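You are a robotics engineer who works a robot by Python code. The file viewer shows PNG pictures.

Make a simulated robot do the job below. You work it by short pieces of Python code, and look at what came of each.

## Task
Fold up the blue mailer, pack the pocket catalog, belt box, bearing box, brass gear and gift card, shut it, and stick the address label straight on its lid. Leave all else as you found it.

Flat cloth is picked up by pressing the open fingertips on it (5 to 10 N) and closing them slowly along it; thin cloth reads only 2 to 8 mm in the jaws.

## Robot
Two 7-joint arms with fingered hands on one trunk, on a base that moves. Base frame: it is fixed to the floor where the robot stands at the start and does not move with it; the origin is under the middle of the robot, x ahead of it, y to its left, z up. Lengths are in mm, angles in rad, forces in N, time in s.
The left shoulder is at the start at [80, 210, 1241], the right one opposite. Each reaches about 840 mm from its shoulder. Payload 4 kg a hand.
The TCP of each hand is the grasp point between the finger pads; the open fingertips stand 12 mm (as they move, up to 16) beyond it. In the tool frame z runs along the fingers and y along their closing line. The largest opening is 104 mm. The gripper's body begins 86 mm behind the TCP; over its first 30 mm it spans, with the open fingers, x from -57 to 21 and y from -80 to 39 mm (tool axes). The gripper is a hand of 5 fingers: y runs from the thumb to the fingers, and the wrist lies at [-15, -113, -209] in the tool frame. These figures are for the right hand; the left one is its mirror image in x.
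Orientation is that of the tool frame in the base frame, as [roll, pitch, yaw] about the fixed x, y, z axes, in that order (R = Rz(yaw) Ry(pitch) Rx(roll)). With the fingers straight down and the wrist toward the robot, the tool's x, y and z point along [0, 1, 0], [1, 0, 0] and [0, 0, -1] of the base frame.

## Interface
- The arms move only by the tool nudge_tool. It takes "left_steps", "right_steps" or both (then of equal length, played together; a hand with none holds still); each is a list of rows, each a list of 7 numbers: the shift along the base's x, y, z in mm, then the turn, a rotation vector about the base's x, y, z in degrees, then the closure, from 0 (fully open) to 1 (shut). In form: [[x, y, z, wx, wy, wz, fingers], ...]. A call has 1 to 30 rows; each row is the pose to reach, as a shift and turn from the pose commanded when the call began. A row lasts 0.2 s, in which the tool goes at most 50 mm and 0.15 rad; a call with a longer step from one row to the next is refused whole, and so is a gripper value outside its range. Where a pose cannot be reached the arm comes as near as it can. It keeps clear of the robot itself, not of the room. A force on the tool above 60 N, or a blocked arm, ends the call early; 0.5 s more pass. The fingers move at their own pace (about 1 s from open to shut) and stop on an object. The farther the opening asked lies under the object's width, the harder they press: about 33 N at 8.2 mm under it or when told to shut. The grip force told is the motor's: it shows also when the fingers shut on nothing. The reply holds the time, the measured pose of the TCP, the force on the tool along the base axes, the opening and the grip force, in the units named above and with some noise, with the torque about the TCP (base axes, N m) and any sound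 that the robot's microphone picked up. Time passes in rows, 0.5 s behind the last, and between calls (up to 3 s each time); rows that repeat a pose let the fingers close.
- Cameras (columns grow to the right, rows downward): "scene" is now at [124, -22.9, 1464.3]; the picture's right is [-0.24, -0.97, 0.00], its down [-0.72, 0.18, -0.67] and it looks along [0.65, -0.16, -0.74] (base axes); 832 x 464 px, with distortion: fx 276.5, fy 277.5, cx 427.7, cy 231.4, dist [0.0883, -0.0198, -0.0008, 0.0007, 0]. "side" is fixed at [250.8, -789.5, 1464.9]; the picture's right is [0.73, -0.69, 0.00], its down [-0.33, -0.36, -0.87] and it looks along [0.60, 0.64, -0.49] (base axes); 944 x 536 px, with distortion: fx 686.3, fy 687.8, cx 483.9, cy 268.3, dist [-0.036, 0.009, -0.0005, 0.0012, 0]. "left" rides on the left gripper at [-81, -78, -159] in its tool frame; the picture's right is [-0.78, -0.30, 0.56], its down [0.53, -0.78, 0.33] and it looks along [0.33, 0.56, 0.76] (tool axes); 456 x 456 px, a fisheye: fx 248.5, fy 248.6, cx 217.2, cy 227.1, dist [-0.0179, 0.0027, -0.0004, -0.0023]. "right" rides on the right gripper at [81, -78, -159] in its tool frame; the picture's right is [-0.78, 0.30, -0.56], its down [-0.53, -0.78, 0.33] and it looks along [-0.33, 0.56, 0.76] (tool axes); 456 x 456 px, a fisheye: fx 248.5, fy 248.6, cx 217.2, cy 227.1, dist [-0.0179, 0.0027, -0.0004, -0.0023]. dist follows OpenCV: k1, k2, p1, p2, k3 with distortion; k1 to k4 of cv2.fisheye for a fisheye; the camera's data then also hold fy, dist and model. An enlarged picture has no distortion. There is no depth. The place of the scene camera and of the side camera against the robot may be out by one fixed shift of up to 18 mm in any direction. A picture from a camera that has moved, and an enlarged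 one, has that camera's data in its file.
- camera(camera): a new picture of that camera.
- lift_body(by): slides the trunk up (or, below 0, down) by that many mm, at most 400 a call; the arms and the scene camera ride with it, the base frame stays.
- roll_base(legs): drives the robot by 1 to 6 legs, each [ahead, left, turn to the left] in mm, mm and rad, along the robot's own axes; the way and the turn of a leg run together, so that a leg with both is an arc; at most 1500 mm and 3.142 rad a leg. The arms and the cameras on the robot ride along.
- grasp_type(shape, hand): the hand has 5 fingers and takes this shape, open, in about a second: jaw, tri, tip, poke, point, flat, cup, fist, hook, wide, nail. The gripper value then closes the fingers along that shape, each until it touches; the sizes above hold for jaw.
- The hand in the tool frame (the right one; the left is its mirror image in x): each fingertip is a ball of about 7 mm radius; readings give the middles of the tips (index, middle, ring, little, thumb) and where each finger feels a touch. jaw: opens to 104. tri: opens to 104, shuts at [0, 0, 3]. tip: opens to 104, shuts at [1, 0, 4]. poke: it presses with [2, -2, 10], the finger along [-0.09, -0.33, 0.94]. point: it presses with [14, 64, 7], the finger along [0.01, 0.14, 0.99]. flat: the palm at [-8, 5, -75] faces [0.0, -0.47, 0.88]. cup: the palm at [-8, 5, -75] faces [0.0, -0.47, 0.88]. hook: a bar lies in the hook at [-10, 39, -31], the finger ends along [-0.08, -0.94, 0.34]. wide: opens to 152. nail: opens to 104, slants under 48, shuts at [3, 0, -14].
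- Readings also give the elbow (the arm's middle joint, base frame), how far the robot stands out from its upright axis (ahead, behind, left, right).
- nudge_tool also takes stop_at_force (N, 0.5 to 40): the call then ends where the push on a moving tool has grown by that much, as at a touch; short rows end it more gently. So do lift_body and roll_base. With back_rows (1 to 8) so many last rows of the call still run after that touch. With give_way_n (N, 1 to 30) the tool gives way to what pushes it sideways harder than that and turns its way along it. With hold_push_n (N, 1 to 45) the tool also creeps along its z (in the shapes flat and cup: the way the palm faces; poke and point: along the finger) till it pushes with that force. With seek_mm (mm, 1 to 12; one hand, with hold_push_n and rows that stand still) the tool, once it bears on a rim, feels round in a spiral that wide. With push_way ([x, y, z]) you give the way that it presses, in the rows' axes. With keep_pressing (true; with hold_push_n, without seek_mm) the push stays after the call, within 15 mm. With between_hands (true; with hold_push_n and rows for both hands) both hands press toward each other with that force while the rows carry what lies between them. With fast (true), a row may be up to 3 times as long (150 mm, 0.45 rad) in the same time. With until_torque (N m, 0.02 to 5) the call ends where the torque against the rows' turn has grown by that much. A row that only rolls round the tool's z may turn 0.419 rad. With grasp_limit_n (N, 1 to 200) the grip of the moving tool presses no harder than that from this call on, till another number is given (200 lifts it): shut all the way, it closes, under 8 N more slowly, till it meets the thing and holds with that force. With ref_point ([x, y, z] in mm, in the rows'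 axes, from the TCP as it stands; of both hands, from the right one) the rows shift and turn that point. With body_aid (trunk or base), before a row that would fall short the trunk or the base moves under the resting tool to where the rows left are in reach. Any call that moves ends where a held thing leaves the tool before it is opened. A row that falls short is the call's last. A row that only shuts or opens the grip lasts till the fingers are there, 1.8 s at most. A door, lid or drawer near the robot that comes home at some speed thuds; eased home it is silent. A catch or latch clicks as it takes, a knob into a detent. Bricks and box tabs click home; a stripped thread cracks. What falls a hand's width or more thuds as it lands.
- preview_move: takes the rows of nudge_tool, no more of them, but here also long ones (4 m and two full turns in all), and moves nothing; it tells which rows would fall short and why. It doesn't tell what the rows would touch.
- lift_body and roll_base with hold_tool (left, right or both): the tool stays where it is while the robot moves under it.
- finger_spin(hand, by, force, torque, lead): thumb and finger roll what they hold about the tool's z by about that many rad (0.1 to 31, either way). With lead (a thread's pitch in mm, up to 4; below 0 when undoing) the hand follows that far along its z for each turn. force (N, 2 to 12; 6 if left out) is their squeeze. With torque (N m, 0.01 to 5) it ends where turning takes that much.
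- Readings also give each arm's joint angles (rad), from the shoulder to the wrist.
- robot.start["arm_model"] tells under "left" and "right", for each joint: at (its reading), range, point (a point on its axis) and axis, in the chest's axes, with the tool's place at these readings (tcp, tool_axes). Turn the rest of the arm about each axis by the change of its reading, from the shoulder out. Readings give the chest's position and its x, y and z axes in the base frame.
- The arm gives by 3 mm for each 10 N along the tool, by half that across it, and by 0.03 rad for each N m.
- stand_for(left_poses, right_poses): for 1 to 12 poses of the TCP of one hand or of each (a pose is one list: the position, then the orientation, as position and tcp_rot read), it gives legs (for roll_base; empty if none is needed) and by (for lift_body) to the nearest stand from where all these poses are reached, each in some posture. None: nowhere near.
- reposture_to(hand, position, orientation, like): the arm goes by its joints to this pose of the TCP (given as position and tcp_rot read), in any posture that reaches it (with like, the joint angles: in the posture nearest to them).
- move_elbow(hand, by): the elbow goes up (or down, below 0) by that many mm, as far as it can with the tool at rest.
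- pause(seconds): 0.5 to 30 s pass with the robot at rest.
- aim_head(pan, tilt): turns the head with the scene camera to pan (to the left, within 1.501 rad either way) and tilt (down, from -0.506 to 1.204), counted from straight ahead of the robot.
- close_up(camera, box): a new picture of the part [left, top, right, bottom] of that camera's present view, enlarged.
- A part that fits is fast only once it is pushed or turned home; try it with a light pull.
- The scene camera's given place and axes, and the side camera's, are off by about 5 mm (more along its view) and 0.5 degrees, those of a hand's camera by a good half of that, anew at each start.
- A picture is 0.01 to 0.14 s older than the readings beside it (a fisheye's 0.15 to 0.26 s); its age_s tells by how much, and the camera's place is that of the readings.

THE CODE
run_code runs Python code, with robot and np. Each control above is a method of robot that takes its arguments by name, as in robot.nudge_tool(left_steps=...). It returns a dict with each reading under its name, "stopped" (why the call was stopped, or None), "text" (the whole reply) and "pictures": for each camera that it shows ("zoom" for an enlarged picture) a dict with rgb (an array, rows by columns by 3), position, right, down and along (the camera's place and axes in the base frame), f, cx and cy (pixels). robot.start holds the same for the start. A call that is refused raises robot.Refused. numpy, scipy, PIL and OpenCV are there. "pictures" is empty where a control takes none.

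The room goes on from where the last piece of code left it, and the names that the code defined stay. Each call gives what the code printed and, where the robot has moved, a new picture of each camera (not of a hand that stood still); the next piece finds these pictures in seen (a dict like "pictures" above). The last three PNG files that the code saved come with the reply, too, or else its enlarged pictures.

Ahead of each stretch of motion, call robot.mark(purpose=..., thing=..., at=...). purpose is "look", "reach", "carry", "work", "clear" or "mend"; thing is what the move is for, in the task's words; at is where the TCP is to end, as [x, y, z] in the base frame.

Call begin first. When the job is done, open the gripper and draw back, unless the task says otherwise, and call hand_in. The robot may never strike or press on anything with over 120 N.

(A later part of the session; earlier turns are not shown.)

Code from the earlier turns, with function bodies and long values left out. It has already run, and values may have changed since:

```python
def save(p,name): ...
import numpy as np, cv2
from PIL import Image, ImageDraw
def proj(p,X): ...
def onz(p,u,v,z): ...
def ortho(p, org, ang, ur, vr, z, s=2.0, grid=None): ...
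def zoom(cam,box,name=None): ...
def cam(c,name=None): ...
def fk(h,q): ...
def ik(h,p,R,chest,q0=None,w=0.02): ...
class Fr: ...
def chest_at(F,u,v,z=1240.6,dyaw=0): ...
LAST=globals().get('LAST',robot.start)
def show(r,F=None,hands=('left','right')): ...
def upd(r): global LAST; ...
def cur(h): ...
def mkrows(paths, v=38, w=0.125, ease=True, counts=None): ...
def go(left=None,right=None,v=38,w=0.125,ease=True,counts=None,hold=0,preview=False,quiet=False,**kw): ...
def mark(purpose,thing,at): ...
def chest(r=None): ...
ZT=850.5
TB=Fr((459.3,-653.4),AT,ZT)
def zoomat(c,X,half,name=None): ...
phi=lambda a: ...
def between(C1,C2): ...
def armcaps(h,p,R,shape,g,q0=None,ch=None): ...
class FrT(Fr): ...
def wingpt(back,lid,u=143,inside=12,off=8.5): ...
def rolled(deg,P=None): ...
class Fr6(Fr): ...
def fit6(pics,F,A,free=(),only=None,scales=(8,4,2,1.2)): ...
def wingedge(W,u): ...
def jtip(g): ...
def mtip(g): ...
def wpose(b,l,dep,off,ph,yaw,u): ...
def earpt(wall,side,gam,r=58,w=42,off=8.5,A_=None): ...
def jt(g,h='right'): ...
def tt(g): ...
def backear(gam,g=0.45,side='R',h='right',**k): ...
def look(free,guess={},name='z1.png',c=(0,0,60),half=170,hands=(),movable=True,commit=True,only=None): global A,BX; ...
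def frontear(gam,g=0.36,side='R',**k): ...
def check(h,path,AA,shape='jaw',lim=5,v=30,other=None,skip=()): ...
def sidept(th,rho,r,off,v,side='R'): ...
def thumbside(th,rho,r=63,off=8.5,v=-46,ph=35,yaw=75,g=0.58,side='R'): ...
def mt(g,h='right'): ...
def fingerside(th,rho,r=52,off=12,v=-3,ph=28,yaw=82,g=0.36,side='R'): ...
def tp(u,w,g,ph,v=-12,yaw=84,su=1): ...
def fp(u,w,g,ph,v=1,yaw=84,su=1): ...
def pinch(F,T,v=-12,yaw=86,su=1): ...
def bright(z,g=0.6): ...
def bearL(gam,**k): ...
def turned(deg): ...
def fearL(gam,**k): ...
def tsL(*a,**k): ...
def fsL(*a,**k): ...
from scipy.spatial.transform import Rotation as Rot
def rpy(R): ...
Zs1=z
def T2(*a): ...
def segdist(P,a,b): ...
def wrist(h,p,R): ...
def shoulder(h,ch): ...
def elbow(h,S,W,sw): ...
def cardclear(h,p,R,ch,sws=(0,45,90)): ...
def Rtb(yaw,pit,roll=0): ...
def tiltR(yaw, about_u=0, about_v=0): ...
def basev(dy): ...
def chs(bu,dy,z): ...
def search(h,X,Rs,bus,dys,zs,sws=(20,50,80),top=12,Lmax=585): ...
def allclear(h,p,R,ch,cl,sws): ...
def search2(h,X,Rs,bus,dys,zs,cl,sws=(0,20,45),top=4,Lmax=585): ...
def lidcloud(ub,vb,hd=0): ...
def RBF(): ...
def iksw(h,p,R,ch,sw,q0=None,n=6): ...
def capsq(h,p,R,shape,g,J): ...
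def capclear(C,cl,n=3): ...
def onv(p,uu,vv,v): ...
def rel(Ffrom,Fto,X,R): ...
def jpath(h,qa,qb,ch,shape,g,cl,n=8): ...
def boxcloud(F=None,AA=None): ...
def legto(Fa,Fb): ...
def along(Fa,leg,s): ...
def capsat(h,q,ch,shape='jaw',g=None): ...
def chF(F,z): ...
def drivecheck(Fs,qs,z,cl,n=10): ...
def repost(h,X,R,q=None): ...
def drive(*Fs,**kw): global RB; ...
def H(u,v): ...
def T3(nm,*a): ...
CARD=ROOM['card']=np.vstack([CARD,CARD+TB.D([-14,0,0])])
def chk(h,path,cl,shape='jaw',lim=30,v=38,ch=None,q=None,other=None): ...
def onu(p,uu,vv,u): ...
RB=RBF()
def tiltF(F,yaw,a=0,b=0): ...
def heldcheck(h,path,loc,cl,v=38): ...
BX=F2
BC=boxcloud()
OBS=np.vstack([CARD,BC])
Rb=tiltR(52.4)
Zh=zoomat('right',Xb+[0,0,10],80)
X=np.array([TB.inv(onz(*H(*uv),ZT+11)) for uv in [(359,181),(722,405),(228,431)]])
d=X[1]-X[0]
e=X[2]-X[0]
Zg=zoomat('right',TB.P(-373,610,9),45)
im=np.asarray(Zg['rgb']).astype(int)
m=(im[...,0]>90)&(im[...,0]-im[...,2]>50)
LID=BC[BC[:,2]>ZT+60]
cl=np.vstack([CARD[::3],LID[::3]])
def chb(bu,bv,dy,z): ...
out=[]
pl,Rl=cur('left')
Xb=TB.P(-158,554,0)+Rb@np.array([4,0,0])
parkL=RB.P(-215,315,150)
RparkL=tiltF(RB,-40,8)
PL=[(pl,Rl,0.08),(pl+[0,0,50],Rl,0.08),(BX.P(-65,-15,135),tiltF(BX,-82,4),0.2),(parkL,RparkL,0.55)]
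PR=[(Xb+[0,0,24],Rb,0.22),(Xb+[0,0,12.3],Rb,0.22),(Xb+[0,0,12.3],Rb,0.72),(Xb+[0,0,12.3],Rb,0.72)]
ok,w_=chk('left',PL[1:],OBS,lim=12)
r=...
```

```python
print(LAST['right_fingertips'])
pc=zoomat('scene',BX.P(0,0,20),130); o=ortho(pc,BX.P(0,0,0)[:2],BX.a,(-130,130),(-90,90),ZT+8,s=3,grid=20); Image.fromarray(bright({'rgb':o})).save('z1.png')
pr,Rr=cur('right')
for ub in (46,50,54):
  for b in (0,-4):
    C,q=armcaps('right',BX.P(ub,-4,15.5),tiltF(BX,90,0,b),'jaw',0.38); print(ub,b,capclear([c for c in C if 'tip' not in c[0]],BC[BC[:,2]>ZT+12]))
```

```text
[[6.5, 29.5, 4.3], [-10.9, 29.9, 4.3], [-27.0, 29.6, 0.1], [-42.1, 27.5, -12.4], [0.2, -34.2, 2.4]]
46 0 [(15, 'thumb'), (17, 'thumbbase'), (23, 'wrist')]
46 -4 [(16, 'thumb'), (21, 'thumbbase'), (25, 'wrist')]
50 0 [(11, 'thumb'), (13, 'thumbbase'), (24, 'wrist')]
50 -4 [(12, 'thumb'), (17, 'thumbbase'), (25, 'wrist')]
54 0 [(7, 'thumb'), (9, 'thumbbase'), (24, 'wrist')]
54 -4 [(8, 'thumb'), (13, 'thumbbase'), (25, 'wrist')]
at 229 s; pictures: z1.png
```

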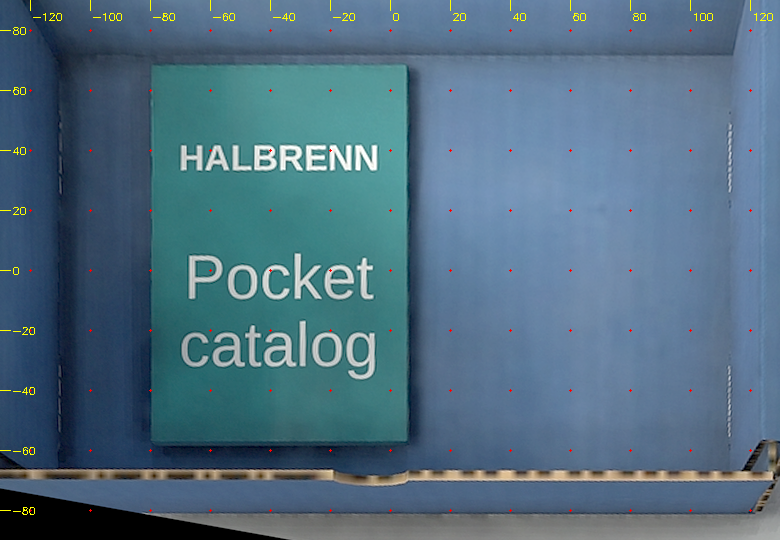

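```python
RR=BX.R(90,0,0); g=0.72
PR=[(pr+[0,0,45]+TB.D([0,-5,0]),Rr,g),(BX.P(290,150,120),tiltF(BX,50,4),g),(BX.P(215,-5,140),tiltF(BX,75,5),g),(BX.P(75,-8,135),tiltF(BX,90,2,-2),g),(BX.P(52,-2,85),tiltF(BX,90,0,-1),g),(BX.P(52,-2,23),RR,g)]
ok,w_=chk('right',PR,OBS,lim=12)
BELTL=np.array([[x,y,12] for x in np.linspace(-54,46,6) for y in (-30,26)]); hc=heldcheck('right',PR,BELTL,BC[BC[:,2]>ZT+8]); print(hc)
if ok and w_>5 and hc>15:
    mark('carry','belt box',BX.P(52,-2,15))
    r=go(right=PR,quiet=True); show(r,BX,hands=('right',))
    if not r['stopped']:
        r=upd(robot.nudge_tool(right_steps=[[0,0,-5,0,0,0,g],[0,0,-11,0,0,0,g]],stop_at_force=2.5)); show(r,BX,hands=('right',)); print(RB.inv(np.array(r['right_elbow'])).round())
Image.fromarray(np.zeros((8,8,3),np.uint8)).save('z1.png')
```

```text
[-439.  153.   23.] [(10, 'middletip'), (11, 'indextip')] 0 0 None
rows 20 worst (10, 'middletip') end q [1.01, 0.84, -1.78, 1.94, 1.17, -1.12, -0.6] elbow [-42. 152. 190.]
26
t 234.2 stopped: None
  right tcp [52.  -3.  20.8] F [-0.8 -0.1 -0.7] T [-0.03, -0.01, 0.0] gap 46.6 grip 16.2 q [1.08, 0.53, -1.63, 1.94, 0.99, -1.39, -0.76]
   | right_touch: [[6.0, 26.2, 4.4], [-11.0, 25.2, 3.7], [-27.3, 24.8, 2.0], -, [-0.5, -29.1, 3.0]]
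   | right joints allow a turn about the tool's z of: [4.189, -3.142]
t 235.3 stopped: stopped in row 2 (right hand): the force on the tool changed by as much as was asked; the commanded pose now lies on the row's line, as far along as the tool got
  right tcp [51.5  0.  15.8] F [ 1.   0.4 -0.7] T [0.0, 0.01, 0.03] gap 46.9 grip 16.0 q [1.09, 0.52, -1.65, 1.92, 0.99, -1.37, -0.77]
   | right_touch: [[5.5, 26.0, 4.1], [-10.8, 25.1, 3.9], [-27.5, 25.6, 1.4], -, [-0.1, -29.7, 2.8]]
   | right joints allow a turn about the tool's z of: [4.189, -3.142]
   | stopped in row 2 (right hand): the force on the tool changed by as much as was asked; the commanded pose now lies on the row's line, as far along as the tool got
[350. 130. 131.]
at 235 s; pictures: scene, right, side, z1.png
```

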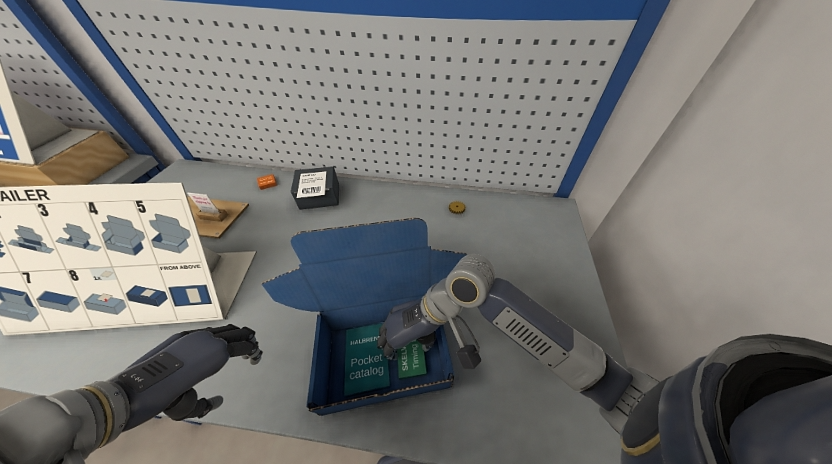

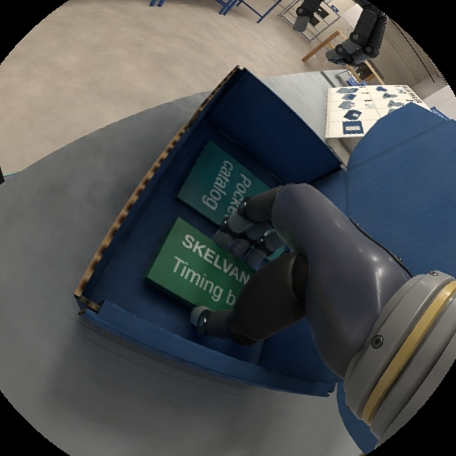

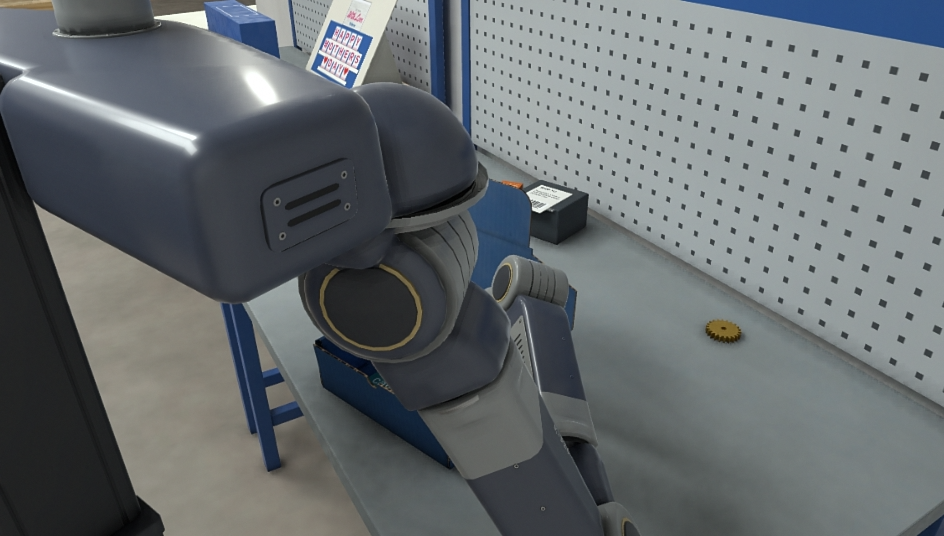

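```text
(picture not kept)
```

```python
sp=robot.start['pictures']; print(sp.keys())
ims=[]
for k in ('left','right'):
    p=sp[k]; im=bright(p).copy(); im=cv2.resize(im,None,fx=2,fy=2,interpolation=cv2.INTER_CUBIC)
    for v in (0,150,300):
        uv=proj(p,np.array([TB.P(u,v,-ZT+5) for u in range(-1300,0,50)]))*2
        for x,y in uv:
            if 0<x<912 and 0<y<912: cv2.circle(im,(int(x),int(y)),2,(255,0,0),-1)
    ims.append(im)
Image.fromarray(np.hstack(ims)).save('z1.png')
```

```text
dict_keys(['scene', 'right', 'left', 'side'])
at 235 s; pictures: z1.png
```

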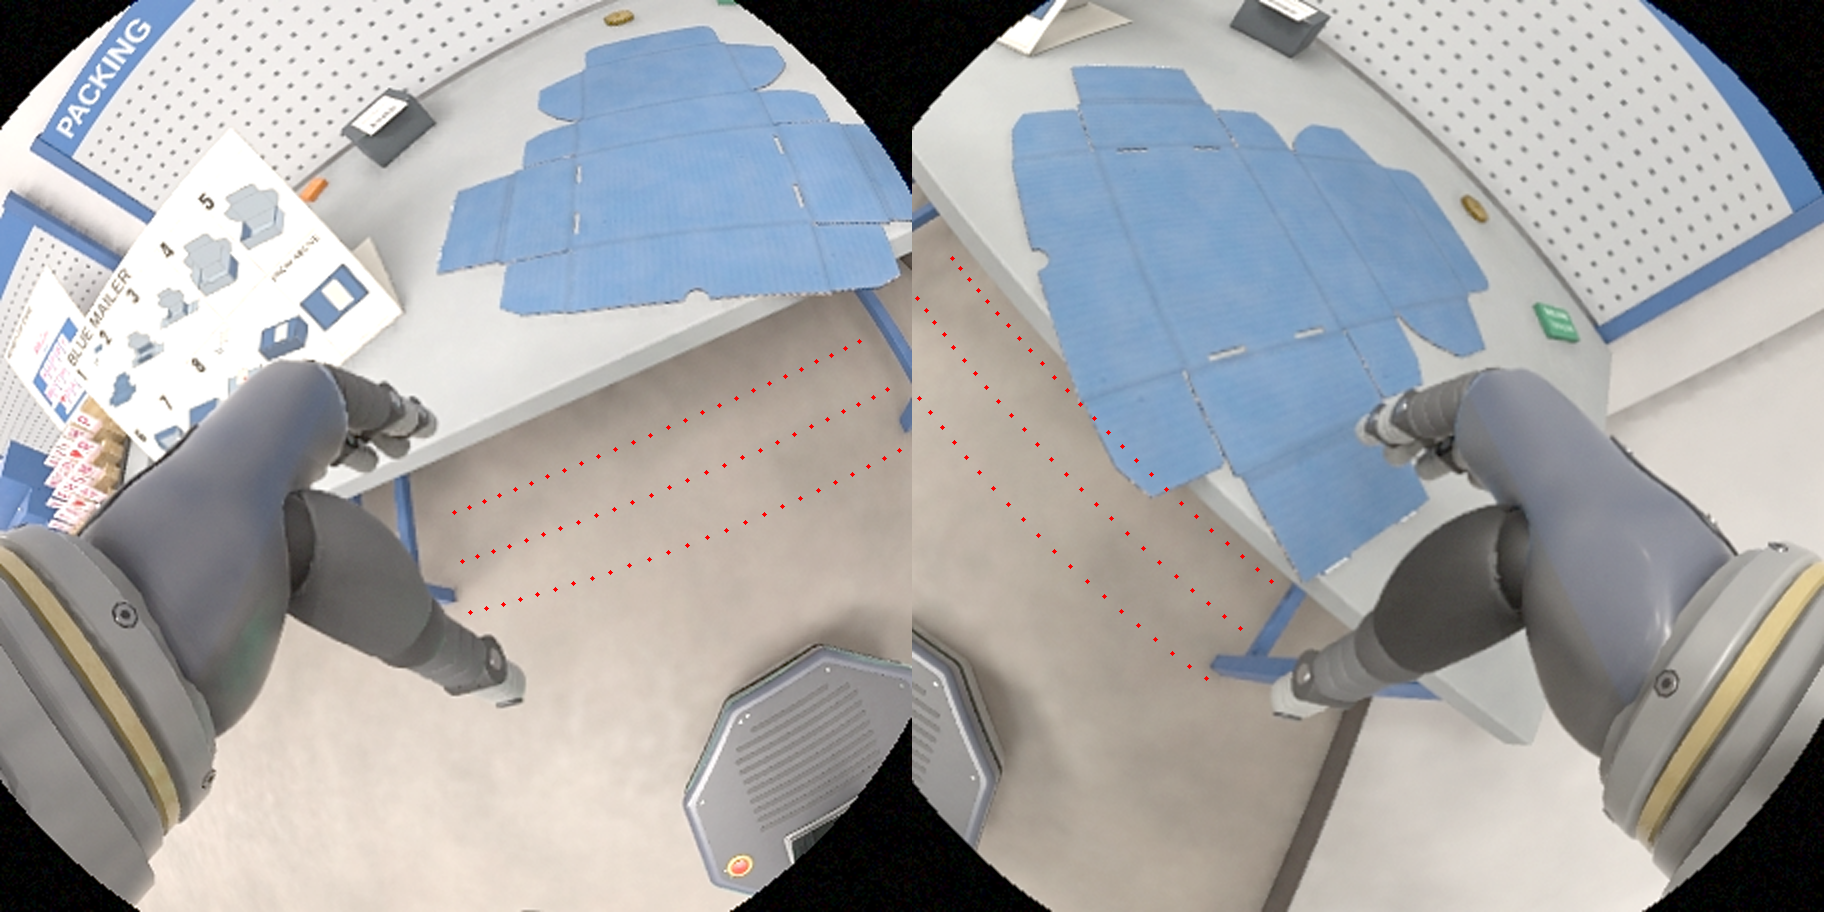

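```python
pr,Rr=cur('right')
PR=[(pr,Rr,0.38),(pr+[0,0,60]+BX.D([-3,0,0]),Rr,0.38),(BX.P(60,-12,140),tiltF(BX,72,5),0.25)]
ok,w_=chk('right',PR[1:],OBS,lim=10)
mark('clear','belt box',PR[-1][0])
r=go(right=PR,counts=[2,2,3],quiet=True); show(r,BX,hands=('right',))
SL2=Fr(TB.P(-990,5,0)[:2],TB.a+np.radians(15),ZT)
drivecheck([RBF(),SL2],{h:LAST[h+'_joint angles'] for h in('left','right')},1456,OBS,n=8); print(legto(RBF(),SL2))
Image.fromarray(np.zeros((8,8,3),np.uint8)).save('z1.png')
```

```text
rows 6 worst (15, 'thumbtip') end q [0.98, 1.04, -1.58, 2.31, 1.04, -1.24, 0.04] elbow [-30. 182. 240.]
t 238.0 stopped: None
  right tcp [ 61.1 -12.3 139.7] F [-0.9  0.5  0.2] T [-0.01, -0.03, -0.02] gap 77.4 grip 0.1 q [0.93, 0.61, -1.36, 2.32, 0.88, -1.59, -0.2]
   | right joints allow a turn about the tool's z of: [1.047, -3.665]
[-434. -154.] 21 {'left': (171, 'index'), 'right': (60, 'ringtip')} body -12
[-514. -135.] 20 {'left': (207, 'indextip'), 'right': (51, 'middletip')} body -30
[-594. -115.] 19 {'left': (185, 'ringtip'), 'right': (45, 'thumbtip')} body -50
[-674.  -93.] 19 {'left': (151, 'ringtip'), 'right': (45, 'elbow')} body -71
[-754.  -71.] 18 {'left': (121, 'ringtip'), 'right': (11, 'elbow')} body -93
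[-833.  -47.] 17 {'left': (98, 'middletip'), 'right': (-8, 'elbow')} body -117
[-912.  -21.] 16 {'left': (88, 'indextip'), 'right': (-1, 'elbow')} body -141
[-990.    5.] 15 {'left': (82, 'thumbtip'), 'right': (45, 'elbow')} body -167
[370.73997402532666, 548.2598348327348, -0.12353147005818998]
at 238 s; pictures: scene, right, side, z1.png
```

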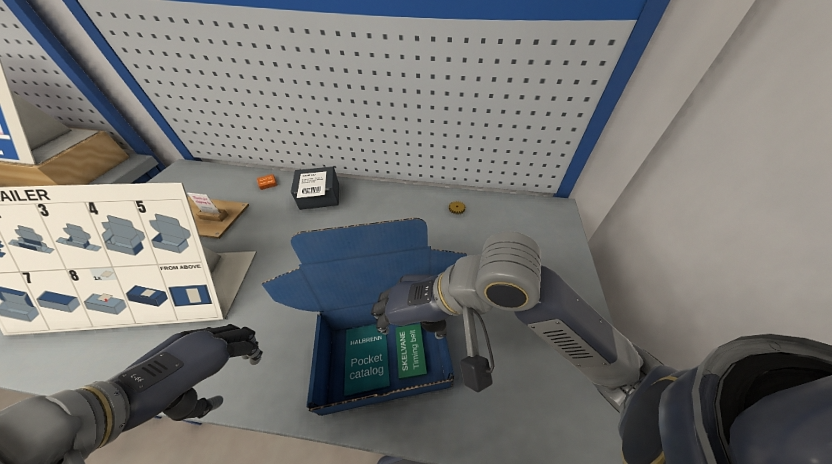

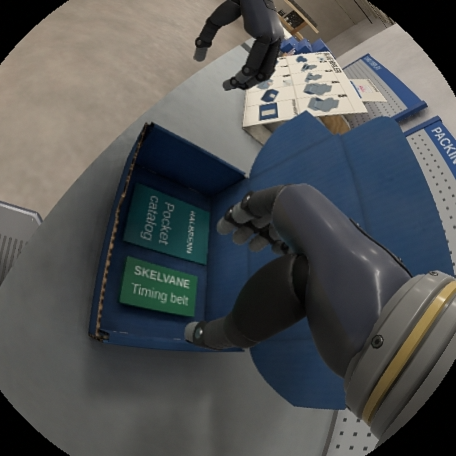

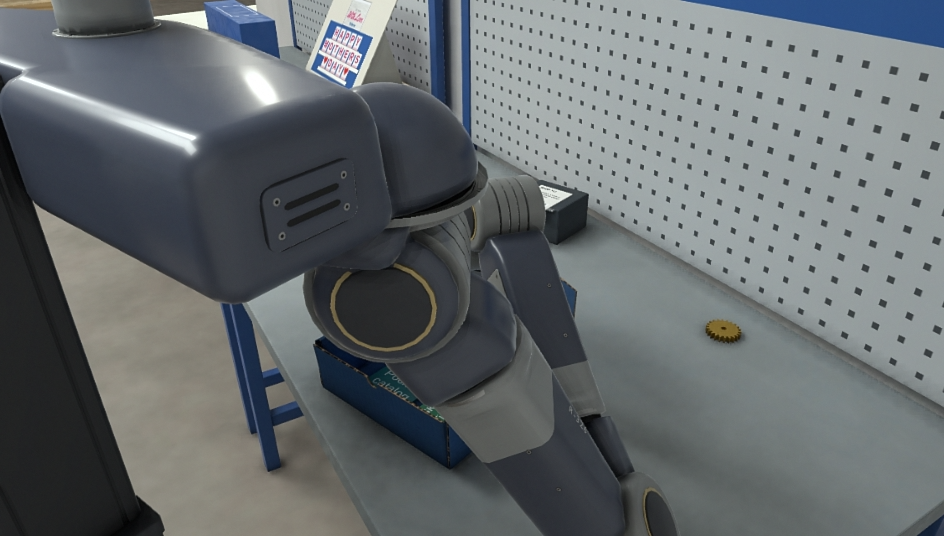

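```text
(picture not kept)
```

```python
SL2=Fr(TB.P(-1000,0,0)[:2],TB.a+np.radians(15),ZT)
MID=Fr(TB.P(-880,-140,0)[:2],TB.a+np.radians(15),ZT)
qs={h:LAST[h+'_joint angles'] for h in('left','right')}
drivecheck([RBF(),MID,SL2],qs,1456,OBS,n=5)
ch2=chF(SL2,1456)
def pathfrom(h,q,ch,wps,cl,shape='jaw',g=0.3,lim=30):
    a,b,J,_=fk(h,np.array(q)); p=ch[0]+ch[1]@a; R=ch[1]@b; worst=(999,''); q=np.array(q)
    for X,R2 in wps:
        n=int(np.ceil(max(np.linalg.norm(X-p)/35,np.linalg.norm(Rot.from_matrix(R2@R.T).as_rotvec())/0.12,1)))
        for s in np.arange(1,n+1)/n:
            a=p+(X-p)*s; b=Rot.from_rotvec(Rot.from_matrix(R2@R.T).as_rotvec()*s).as_matrix()@R
            q,e1,e2,J=ik(h,a,b,ch,q); cc=capclear(capsq(h,a,b,shape,g,J),cl,2); worst=min(worst,cc[0])
            if cc[0][0]<lim or e1>2: print(TB.inv(a).round(),cc,round(e1))
        p,R=X,R2
    print(h,'worst',worst,np.round(q,2).tolist(),'elbow',TB.inv(J[3]).round()); return q
pathfrom('right',qs['right'],ch2,[(TB.P(-1000,520,260),tiltR(60,10)),(TB.P(-1015,620,90),tiltR(41,8,-6)),(TB.P(-1017,632,14),tiltR(41,5,-5))],OBS)
pathfrom('left',qs['left'],ch2,[(TB.P(-1130,420,310),tiltR(-10,-3)),(TB.P(-1084,465,150),tiltR(0,-12)),(TB.P(-1084,461,75),tiltR(0,-12))],OBS,g=0.6)
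```

```text
[-458. -171.] 21 {'left': (195, 'index'), 'right': (64, 'ringtip')} body 5
[-564. -167.] 19 {'left': (235, 'ringtip'), 'right': (73, 'thumbtip')} body 2
[-670. -161.] 18 {'left': (204, 'ringtip'), 'right': (85, 'thumbtip')} body -3
[-775. -152.] 16 {'left': (173, 'ringtip'), 'right': (76, 'elbow')} body -11
[-880. -140.] 15 {'left': (142, 'ringtip'), 'right': (45, 'elbow')} body -22
[-904. -112.] 15 {'left': (120, 'ringtip'), 'right': (20, 'elbow')} body -50
[-928.  -84.] 15 {'left': (103, 'middletip'), 'right': (5, 'elbow')} body -78
[-952.  -56.] 15 {'left': (91, 'middletip'), 'right': (6, 'elbow')} body -106
[-976.  -28.] 15 {'left': (88, 'indextip'), 'right': (23, 'elbow')} body -134
[-1000.     0.] 15 {'left': (83, 'thumbtip'), 'right': (49, 'elbow')} body -162
right worst (51, 'forearm') [0.21, 0.73, -1.11, 0.43, 0.89, -0.32, -0.31] elbow [-809.  321.  377.]
left worst (33, 'forearm') [0.1, 0.72, -1.45, 1.06, 0.39, -0.98, 0.93] elbow [-1311.   194.   379.]
at 238 s; pictures: none, as the robot has not moved
```

```python
mark('reach','bearing box',TB.P(-1017,632,14))
r=upd(robot.move_elbow(hand='right',by=70)); print(RB.inv(np.array(r['right_elbow'])).round(),r['stopped'])
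r=upd(robot.lift_body(by=215)); print(r['chest position'],r['stopped'],r['trunk travel left (down, up)'])
qs={h:LAST[h+'_joint angles'] for h in('left','right')}
Fa=RBF(); leg=legto(Fa,SL2); worst=min(capclear(capsat(h,q,chF(along(Fa,leg,s),r['chest position'][2])),OBS,1)[0] for h,q in qs.items() for s in np.linspace(0,1,21)); print(worst)
if worst[0]>30:
    r=drive(SL2); show(r,TB)
Image.fromarray(np.zeros((8,8,3),np.uint8)).save('z1.png')
```

```text
[416. 197. 203.] None
[365.1, -268.0, 1455.8] None [-831.0, 9.0]
(46, 'thumbtip')
base [-996.6   12.5    0. ] 15.1 None t 246.5
t 246.5 stopped: None
  left tcp [-1286.6   255.7   364.3] F [ 0.3  0.1 -0.7] T [-0.01, -0.0, 0.02] gap 46.8 grip 0.1 q [1.86, 1.54, -1.87, 2.48, 1.26, -0.65, -0.05]
  right tcp [-1030.3   333.9   356.1] F [ 0.7 -0.4  0.3] T [0.01, -0.05, -0.01] gap 77.4 grip 0.0 q [0.98, 0.91, -1.53, 2.33, 1.0, -1.35, -0.02]
at 247 s; pictures: scene, right, left, side, z1.png
```

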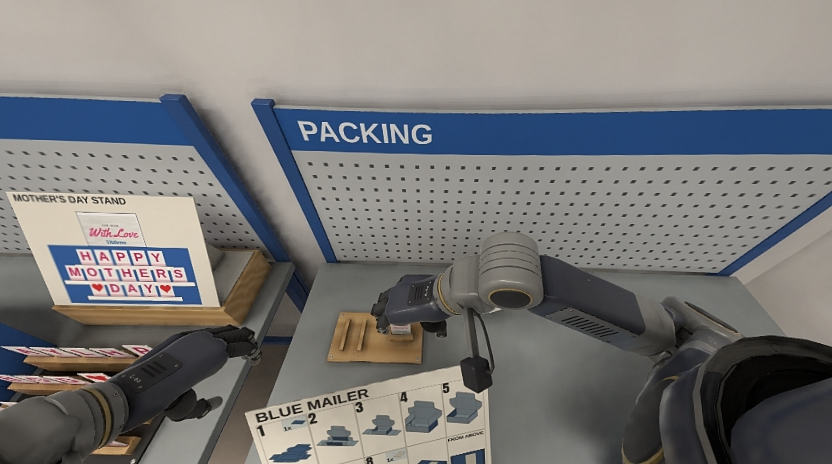

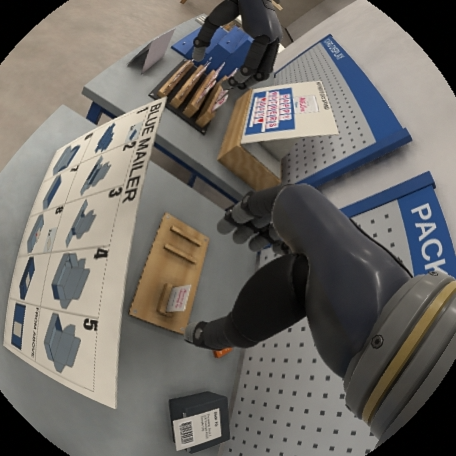

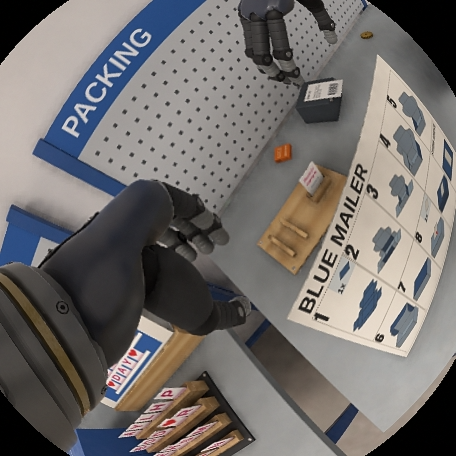

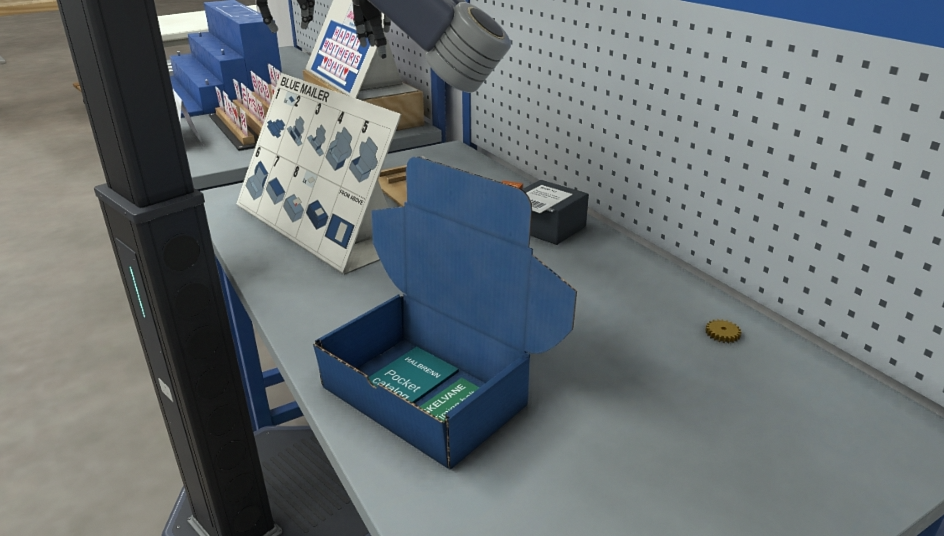

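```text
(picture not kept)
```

```python
Zh=zoomat('left',TB.P(-1040,580,30),150); Image.fromarray(Zh['rgb']).resize((912,912),Image.BICUBIC).save('z1.png')
pl_=cam('left'); pr_=cam('right')
o1=ortho(pl_,TB.P(0,0,0)[:2],TB.a,(-1200,-700),(400,800),ZT,s=1.6,grid=50)
o2=ortho(pr_,TB.P(0,0,0)[:2],TB.a,(-1200,-700),(400,800),ZT,s=1.6,grid=50)
Image.fromarray(np.hstack([o1,o2])).save('z2.png')
Zs=zoom('side',[880,330,944,450]); Zs=zoomat('side',TB.P(-372,710,10),100); save(Zs,'z3.png')
```

```text
at 247 s; pictures: z1.png, z2.png, z3.png
```

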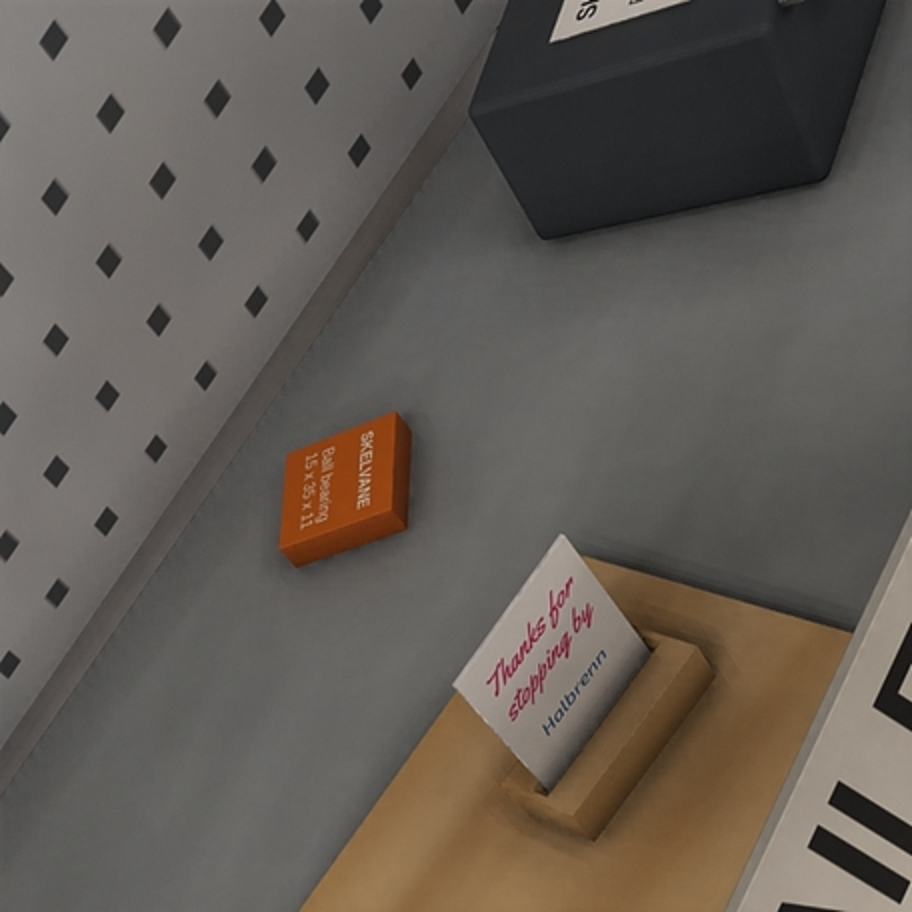

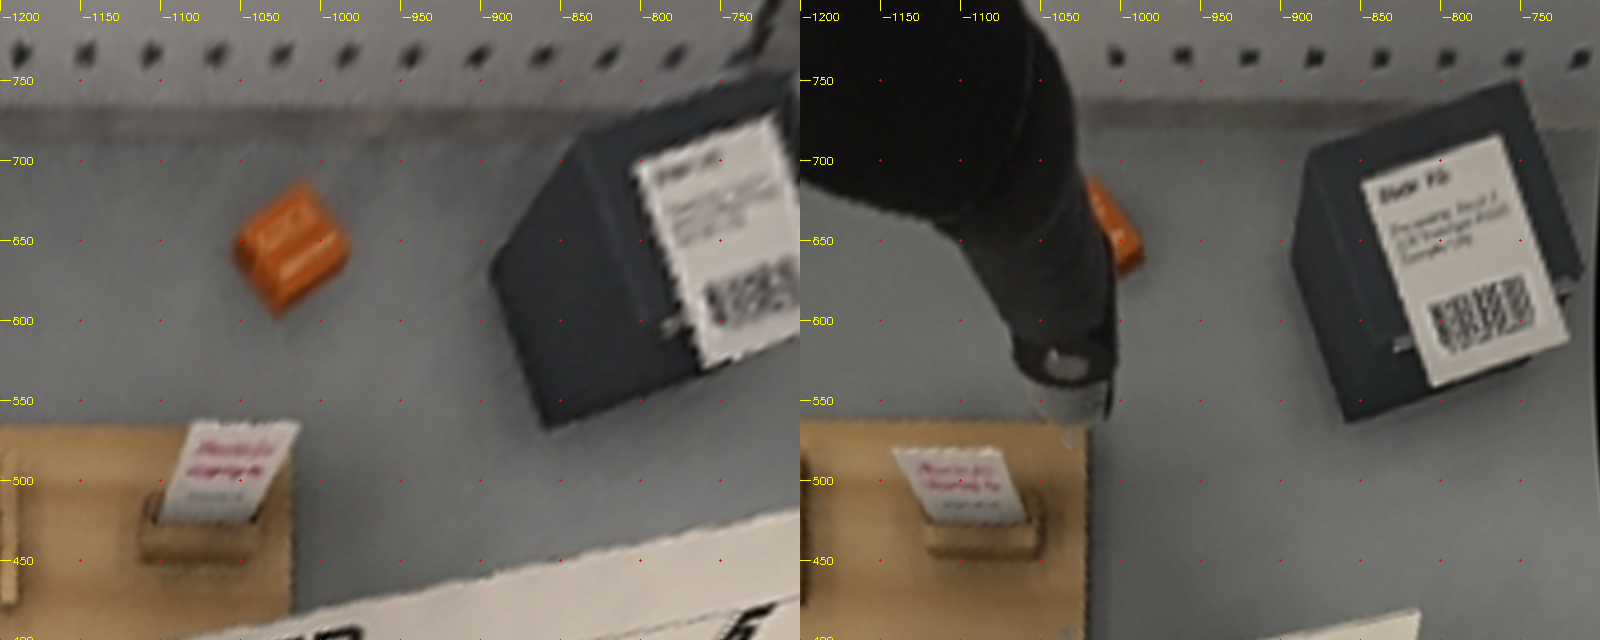

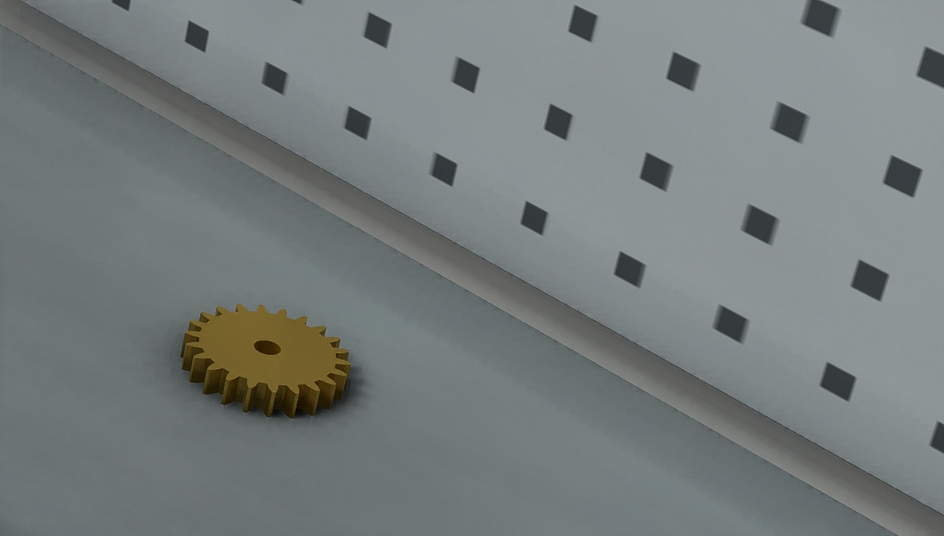

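```python
pts=[(391,508),(396,412),(287,452),(279,548)]
for w in (14,17):
    X=np.array([TB.inv(onz(*H(*uv),ZT+w)) for uv in pts]); d=(X[1]-X[0]+X[2]-X[3])/2; e=(X[3]-X[0]+X[2]-X[1])/2
    print(X.mean(0).round(1),np.linalg.norm(d).round(1),np.linalg.norm(e).round(1),np.degrees(np.arctan2(d[1],d[0])).round(1),np.degrees(np.arctan2(e[1],e[0])).round(1))
b0=TB.inv(onz(*H(406,527),ZT)); print(b0.round(1),onv(*H(391,508),b0[1]).round(1))
T3('gTL',H(454,685),(Zs1,483,124)); T3('gTR',H(562,535),(Zs1,553,169)); T3('gBL',H(547,791),(Zs1,483,296))
PEG=np.array([TB.P(u,733,w) for u in range(-1300,0,15) for w in range(0,400,15)])
DISP=np.array([TB.P(*(np.array([-862,530])+a*np.array([108,36])+b*np.array([-35,104])),w) for a in np.linspace(0,1,8) for b in np.linspace(-0.25,1,10) for w in (40,77)])
HOLD=np.array([TB.P(u,461,w) for u in np.linspace(-1112,-1057,5) for w in (30,60,92)])
OBS=np.vstack([CARD,BC,PEG,DISP])
Rbe=tiltR(42,3,-2); Xbe=TB.P(-1019,634,0)+Rbe@np.array([2,0,0])
PR=[(TB.P(-1010,500,270),tiltR(65,10),0.25),(Xbe+TB.D([0,-25,120]),tiltR(45,6,-3),0.28),(Xbe+[0,0,55],Rbe,0.28)]
chk('right',PR+[(Xbe+[0,0,13],Rbe,0.28)],np.vstack([OBS,HOLD]),lim=25)
Rgi=tiltR(0,-12)
PL=[(TB.P(-1150,410,320),tiltR(-10,-3),0.6),(TB.P(-1086,468,170),Rgi,0.68),(TB.P(-1084,461,72),Rgi,0.68)]
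chk('left',PL,OBS,lim=25)
```

```text
[-1022.5   633.2    14. ] 49.2 49.3 36.2 125.6
[-1023.8   630.2    17. ] 48.9 49.0 36.2 125.6
[-1027.4   599.4     0. ] [-1027.4   599.4    13.5]
gTL [-1109.4   460.4    93.4] [1.6, 1.6]
gTR [-1054.8   460.5    93.1] [1.8, 1.8]
gBL [-1109.9   457.1    25.8] [1.8, 1.8]
rows 14 worst (25, 'little') end q [0.27, 0.71, -1.15, 0.49, 1.02, -0.34, -0.41] elbow [-797.  331.  372.]
rows 14 worst (31, 'forearm') end q [0.15, 0.69, -1.49, 1.12, 0.36, -0.99, 0.96] elbow [-1317.   199.   373.]
at 247 s; pictures: none, as the robot has not moved
```

```python
Rbe=tiltR(38,2,-1); Xbe=TB.P(-1020,633,0)+Rbe@np.array([2,0,0])
PR=[(TB.P(-1010,500,270),tiltR(65,10),0.25),(Xbe+TB.D([0,-25,120]),tiltR(43,6,-3),0.28),(Xbe+[0,0,48],Rbe,0.28)]
r=go(right=PR,quiet=True); show(r,TB,hands=('right',)); print(TB.inv(np.array(r['right_elbow'])).round())
Zh=zoomat('right',Xbe+[0,0,12],55); Image.fromarray(Zh['rgb']).resize((912,912),Image.BICUBIC).save('z1.png')
```

```text
t 249.6 stopped: None
  right tcp [-1019.5   628.3    45. ] F [ 0.9 -0.3 -0.6] T [-0.02, -0.02, 0.03] gap 74.4 grip 0.1 q [0.43, 0.71, -1.29, 0.74, 0.74, -0.45, -0.01]
   | right joints allow a turn about the tool's z of: [1.396, 0.0]
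[-764.  330.  377.]
at 250 s; pictures: scene, right, side, z1.png
```

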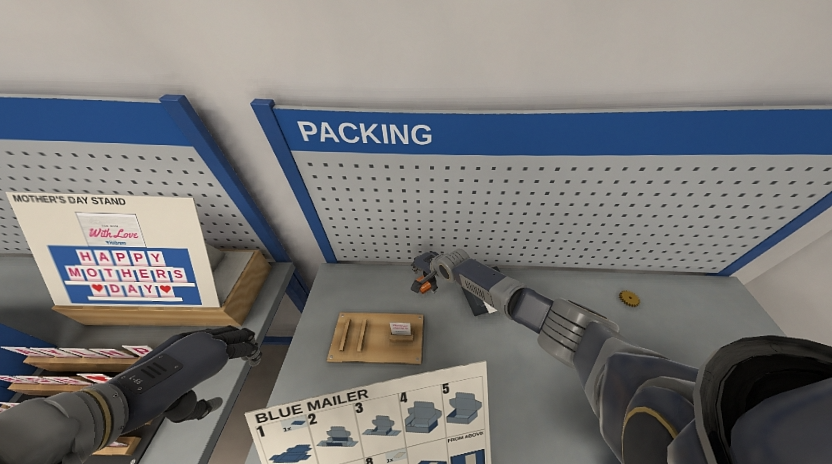

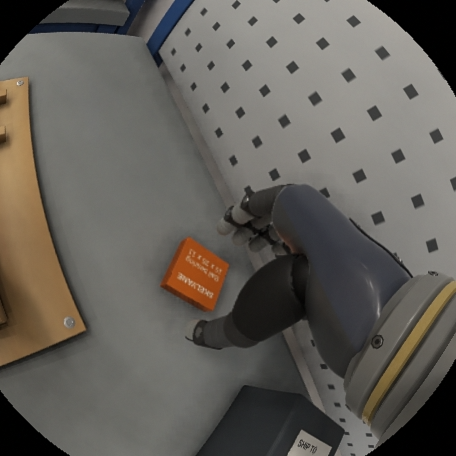

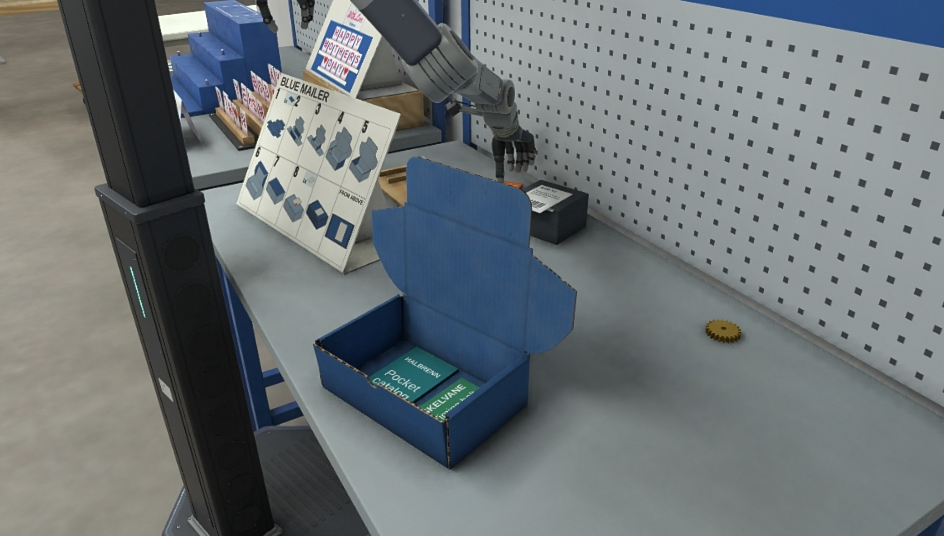

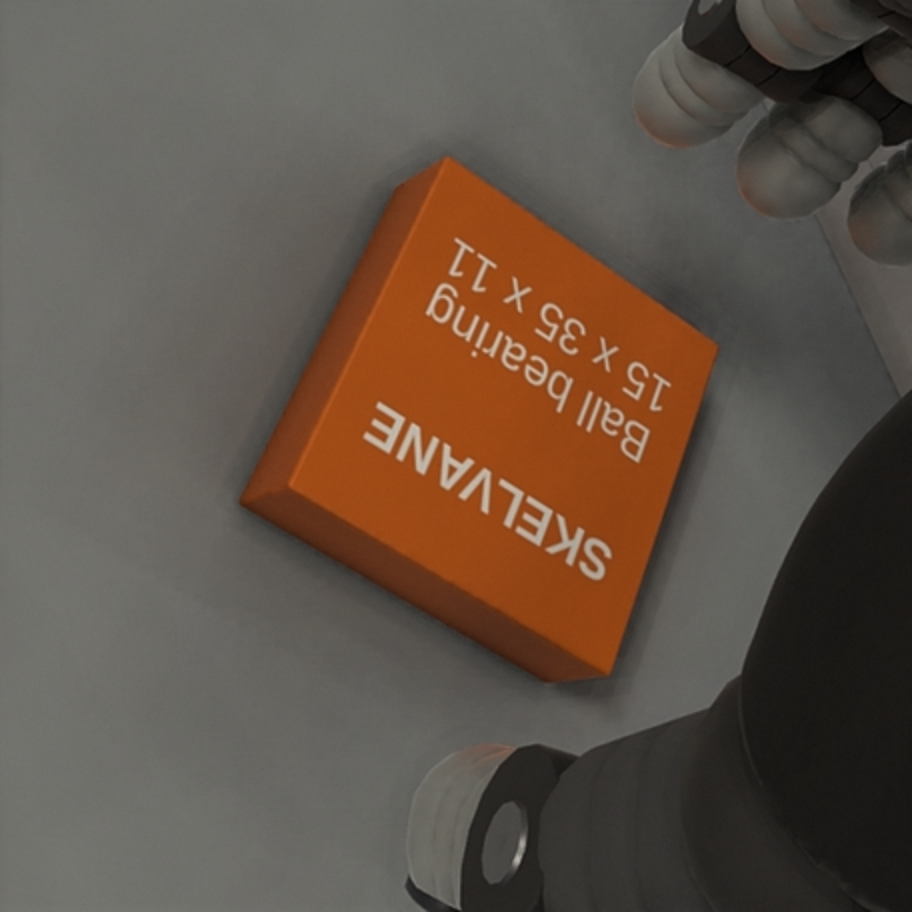

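```python
pts=[(290,487),(611,675),(719,348),(447,155)]
X=np.array([TB.inv(onz(*H(*uv),ZT+14.5)) for uv in pts]); d=(X[1]-X[0]+X[2]-X[3])/2; e=(X[3]-X[0]+X[2]-X[1])/2
c=X.mean(0); yaw=np.degrees(np.arctan2(d[1],d[0])); print(c.round(1),np.linalg.norm(d).round(1),np.linalg.norm(e).round(1),yaw)
Rbe=tiltR(yaw,1,-1); Xbe=TB.P(c[0],c[1],0)+Rbe@np.array([3,0,0])
if np.linalg.norm(c[:2]-[-1020,633])<8:
    r=go(right=[(Xbe+[0,0,25],Rbe,0.28),(Xbe+[0,0,13.5],Rbe,0.28),(Xbe+[0,0,13.5],Rbe,0.75)],counts=[1,2,3],hold=1,quiet=True,grasp_limit_n=16); show(r,TB,hands=('right',))
Image.fromarray(np.zeros((8,8,3),np.uint8)).save('z1.png')
```

```text
[-1019.8   637.6    14.5] 50.5 50.2 36.13488132510535
t 253.3 stopped: None
  right tcp [-1022.1   636.9    14.9] F [-0.5  0.9 -0.5] T [0.03, -0.0, 0.03] gap 44.4 grip 15.4 q [0.27, 0.74, -1.24, 0.5, 0.94, -0.33, -0.14]
   | left_mean force: [0.01, 0.09, -0.05]
   | right_mean force: [0.0, -0.23, 0.05]
   | right_touch: [[5.7, 26.2, 4.5], [-10.4, 25.7, 4.9], [-23.4, 25.7, 1.0], -, [1.2, -24.0, 3.1]]
   | right joints allow a turn about the tool's z of: [0.0, 0.0]
at 253 s; pictures: scene, right, side, z1.png
```

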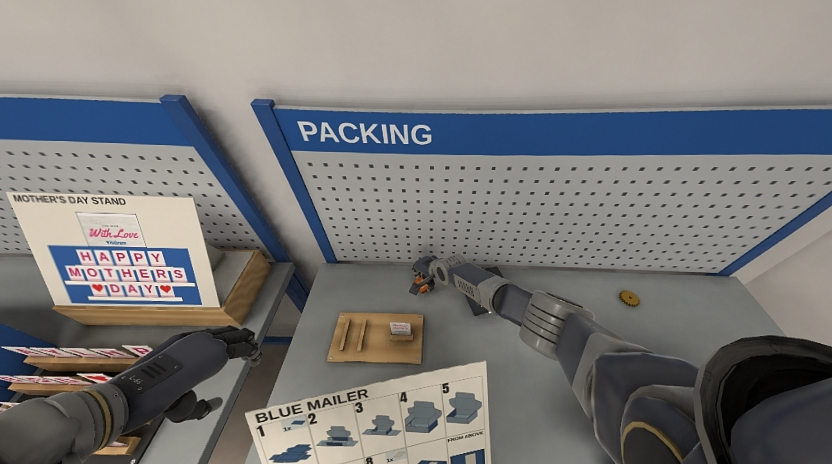

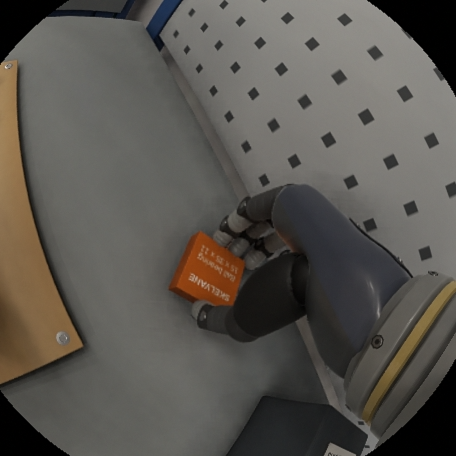

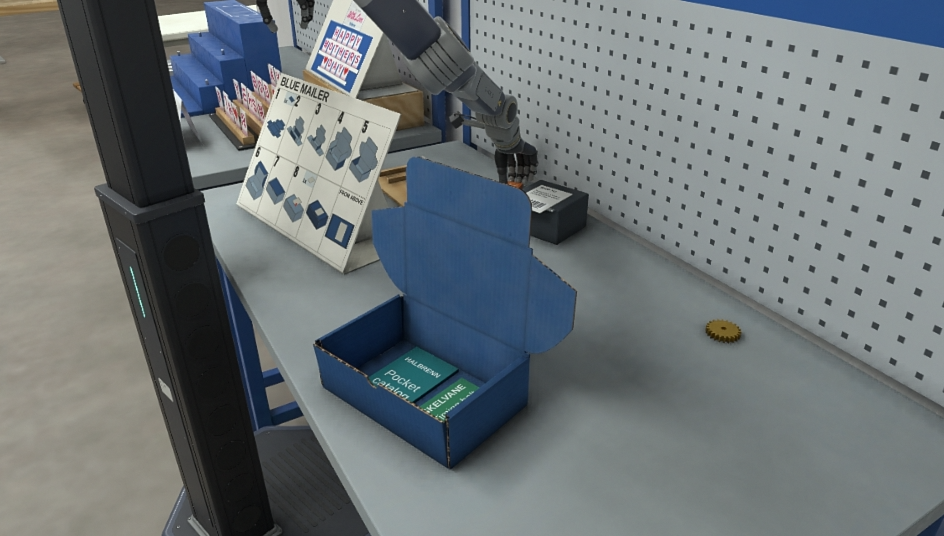

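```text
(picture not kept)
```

```python
RB=RBF(); pr,Rr=cur('right'); g=0.75
PR=[(pr+[0,0,70]+TB.D([5,-15,0]),Rr,g),(TB.P(-930,520,270),tiltR(60,6),g),(RB.P(225,345,355),tiltF(RB,62,8),g)]
pl,Rl=cur('left')
PL=[(pl,Rl,0.55),(TB.P(-1165,400,325),tiltR(-12,-2),0.6),(TB.P(-1084,468,135),Rgi,0.68)]
def chk2(PL,PR,counts,cl,shapes=('jaw','jaw'),lim=25):
    o=mkrows({'left':PL,'right':PR},counts=counts); q={h:np.array(LAST[h+'_joint angles']) for h in o}; wb=(999,); wo={h:(999,'') for h in o}; J={}
    for i in range(len(o['left'])):
        C={}
        for h,sh in zip(('left','right'),shapes):
            a,b,c=o[h][i]; q[h],e1,e2,J[h]=ik(h,a,b,chest(),q[h]); C[h]=capsq(h,a,b,sh,c,J[h]); cc=capclear(C[h],cl,1)[0]; wo[h]=min(wo[h],cc)
            if e1>2 or e2>1.5 or cc[0]<lim: print(h,i,TB.inv(a).round(),cc,round(e1),round(e2))
        wb=min(wb,tuple(between(C['left'],C['right'])))
    print('rows',len(o['left']),'between',wb,wo,{h:(np.round(q[h],2).tolist(),TB.inv(J[h][3]).round().tolist()) for h in q}); return wb[0],min(w[0] for w in wo.values())
chk2(PL,PR,[3,6,7],OBS,lim=20)
```

```text
right 10 [-922.  505.  281.] (16, 'elbow') 0 0
right 11 [-914.  490.  292.] (12, 'elbow') 0 0
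right 12 [-906.  474.  304.] (10, 'elbow') 0 0
right 13 [-898.  459.  315.] (10, 'elbow') 0 0
right 14 [-890.  443.  326.] (11, 'elbow') 0 0
right 15 [-881.  428.  338.] (14, 'elbow') 0 0
right 16 [-873.  412.  349.] (18, 'elbow') 0 0
rows 18 between (71, 'camera', 'index') {'left': (59, 'elbow'), 'right': (10, 'elbow')} {'left': ([0.19, 0.79, -1.48, 1.28, 0.44, -1.15, 0.95], [-1332.0, 213.0, 393.0]), 'right': ([1.64, 0.69, -1.32, 2.19, 1.32, -1.61, -0.77], [-628.0, 160.0, 373.0])}
at 253 s; pictures: none, as the robot has not moved
```

```python
for Xc,yaw in [(TB.P(-900,560,360),55),(TB.P(-900,590,360),45),(TB.P(-880,600,380),35)]:
    PR=[(pr+[0,0,70]+TB.D([5,-12,0]),Rr,g),((pr+Xc)/2+[0,0,90]+TB.D([15,-10,0]),tiltR((yaw+36)/2,6),g),(Xc,tiltR(yaw,10),g)]
    chk2(PL,PR,[3,6,7],OBS,lim=20)
```

```text
rows 17 between (118, 'camera', 'camera') {'left': (59, 'elbow'), 'right': (30, 'little')} {'left': ([0.19, 0.79, -1.49, 1.28, 0.44, -1.15, 0.95], [-1333.0, 214.0, 394.0]), 'right': ([1.18, 0.95, -1.25, 1.83, 1.09, -1.23, -0.32], [-614.0, 273.0, 428.0])}
rows 17 between (117, 'camera', 'camera') {'left': (59, 'elbow'), 'right': (30, 'little')} {'left': ([0.19, 0.79, -1.49, 1.28, 0.44, -1.15, 0.95], [-1333.0, 214.0, 394.0]), 'right': ([1.11, 0.94, -1.22, 1.78, 0.95, -1.2, -0.14], [-625.0, 285.0, 425.0])}
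rows 17 between (129, 'camera', 'camera') {'left': (59, 'elbow'), 'right': (30, 'little')} {'left': ([0.19, 0.79, -1.49, 1.28, 0.44, -1.15, 0.95], [-1333.0, 214.0, 394.0]), 'right': ([1.13, 0.99, -1.2, 1.8, 0.88, -1.23, 0.05], [-617.0, 287.0, 435.0])}
at 253 s; pictures: none, as the robot has not moved
```

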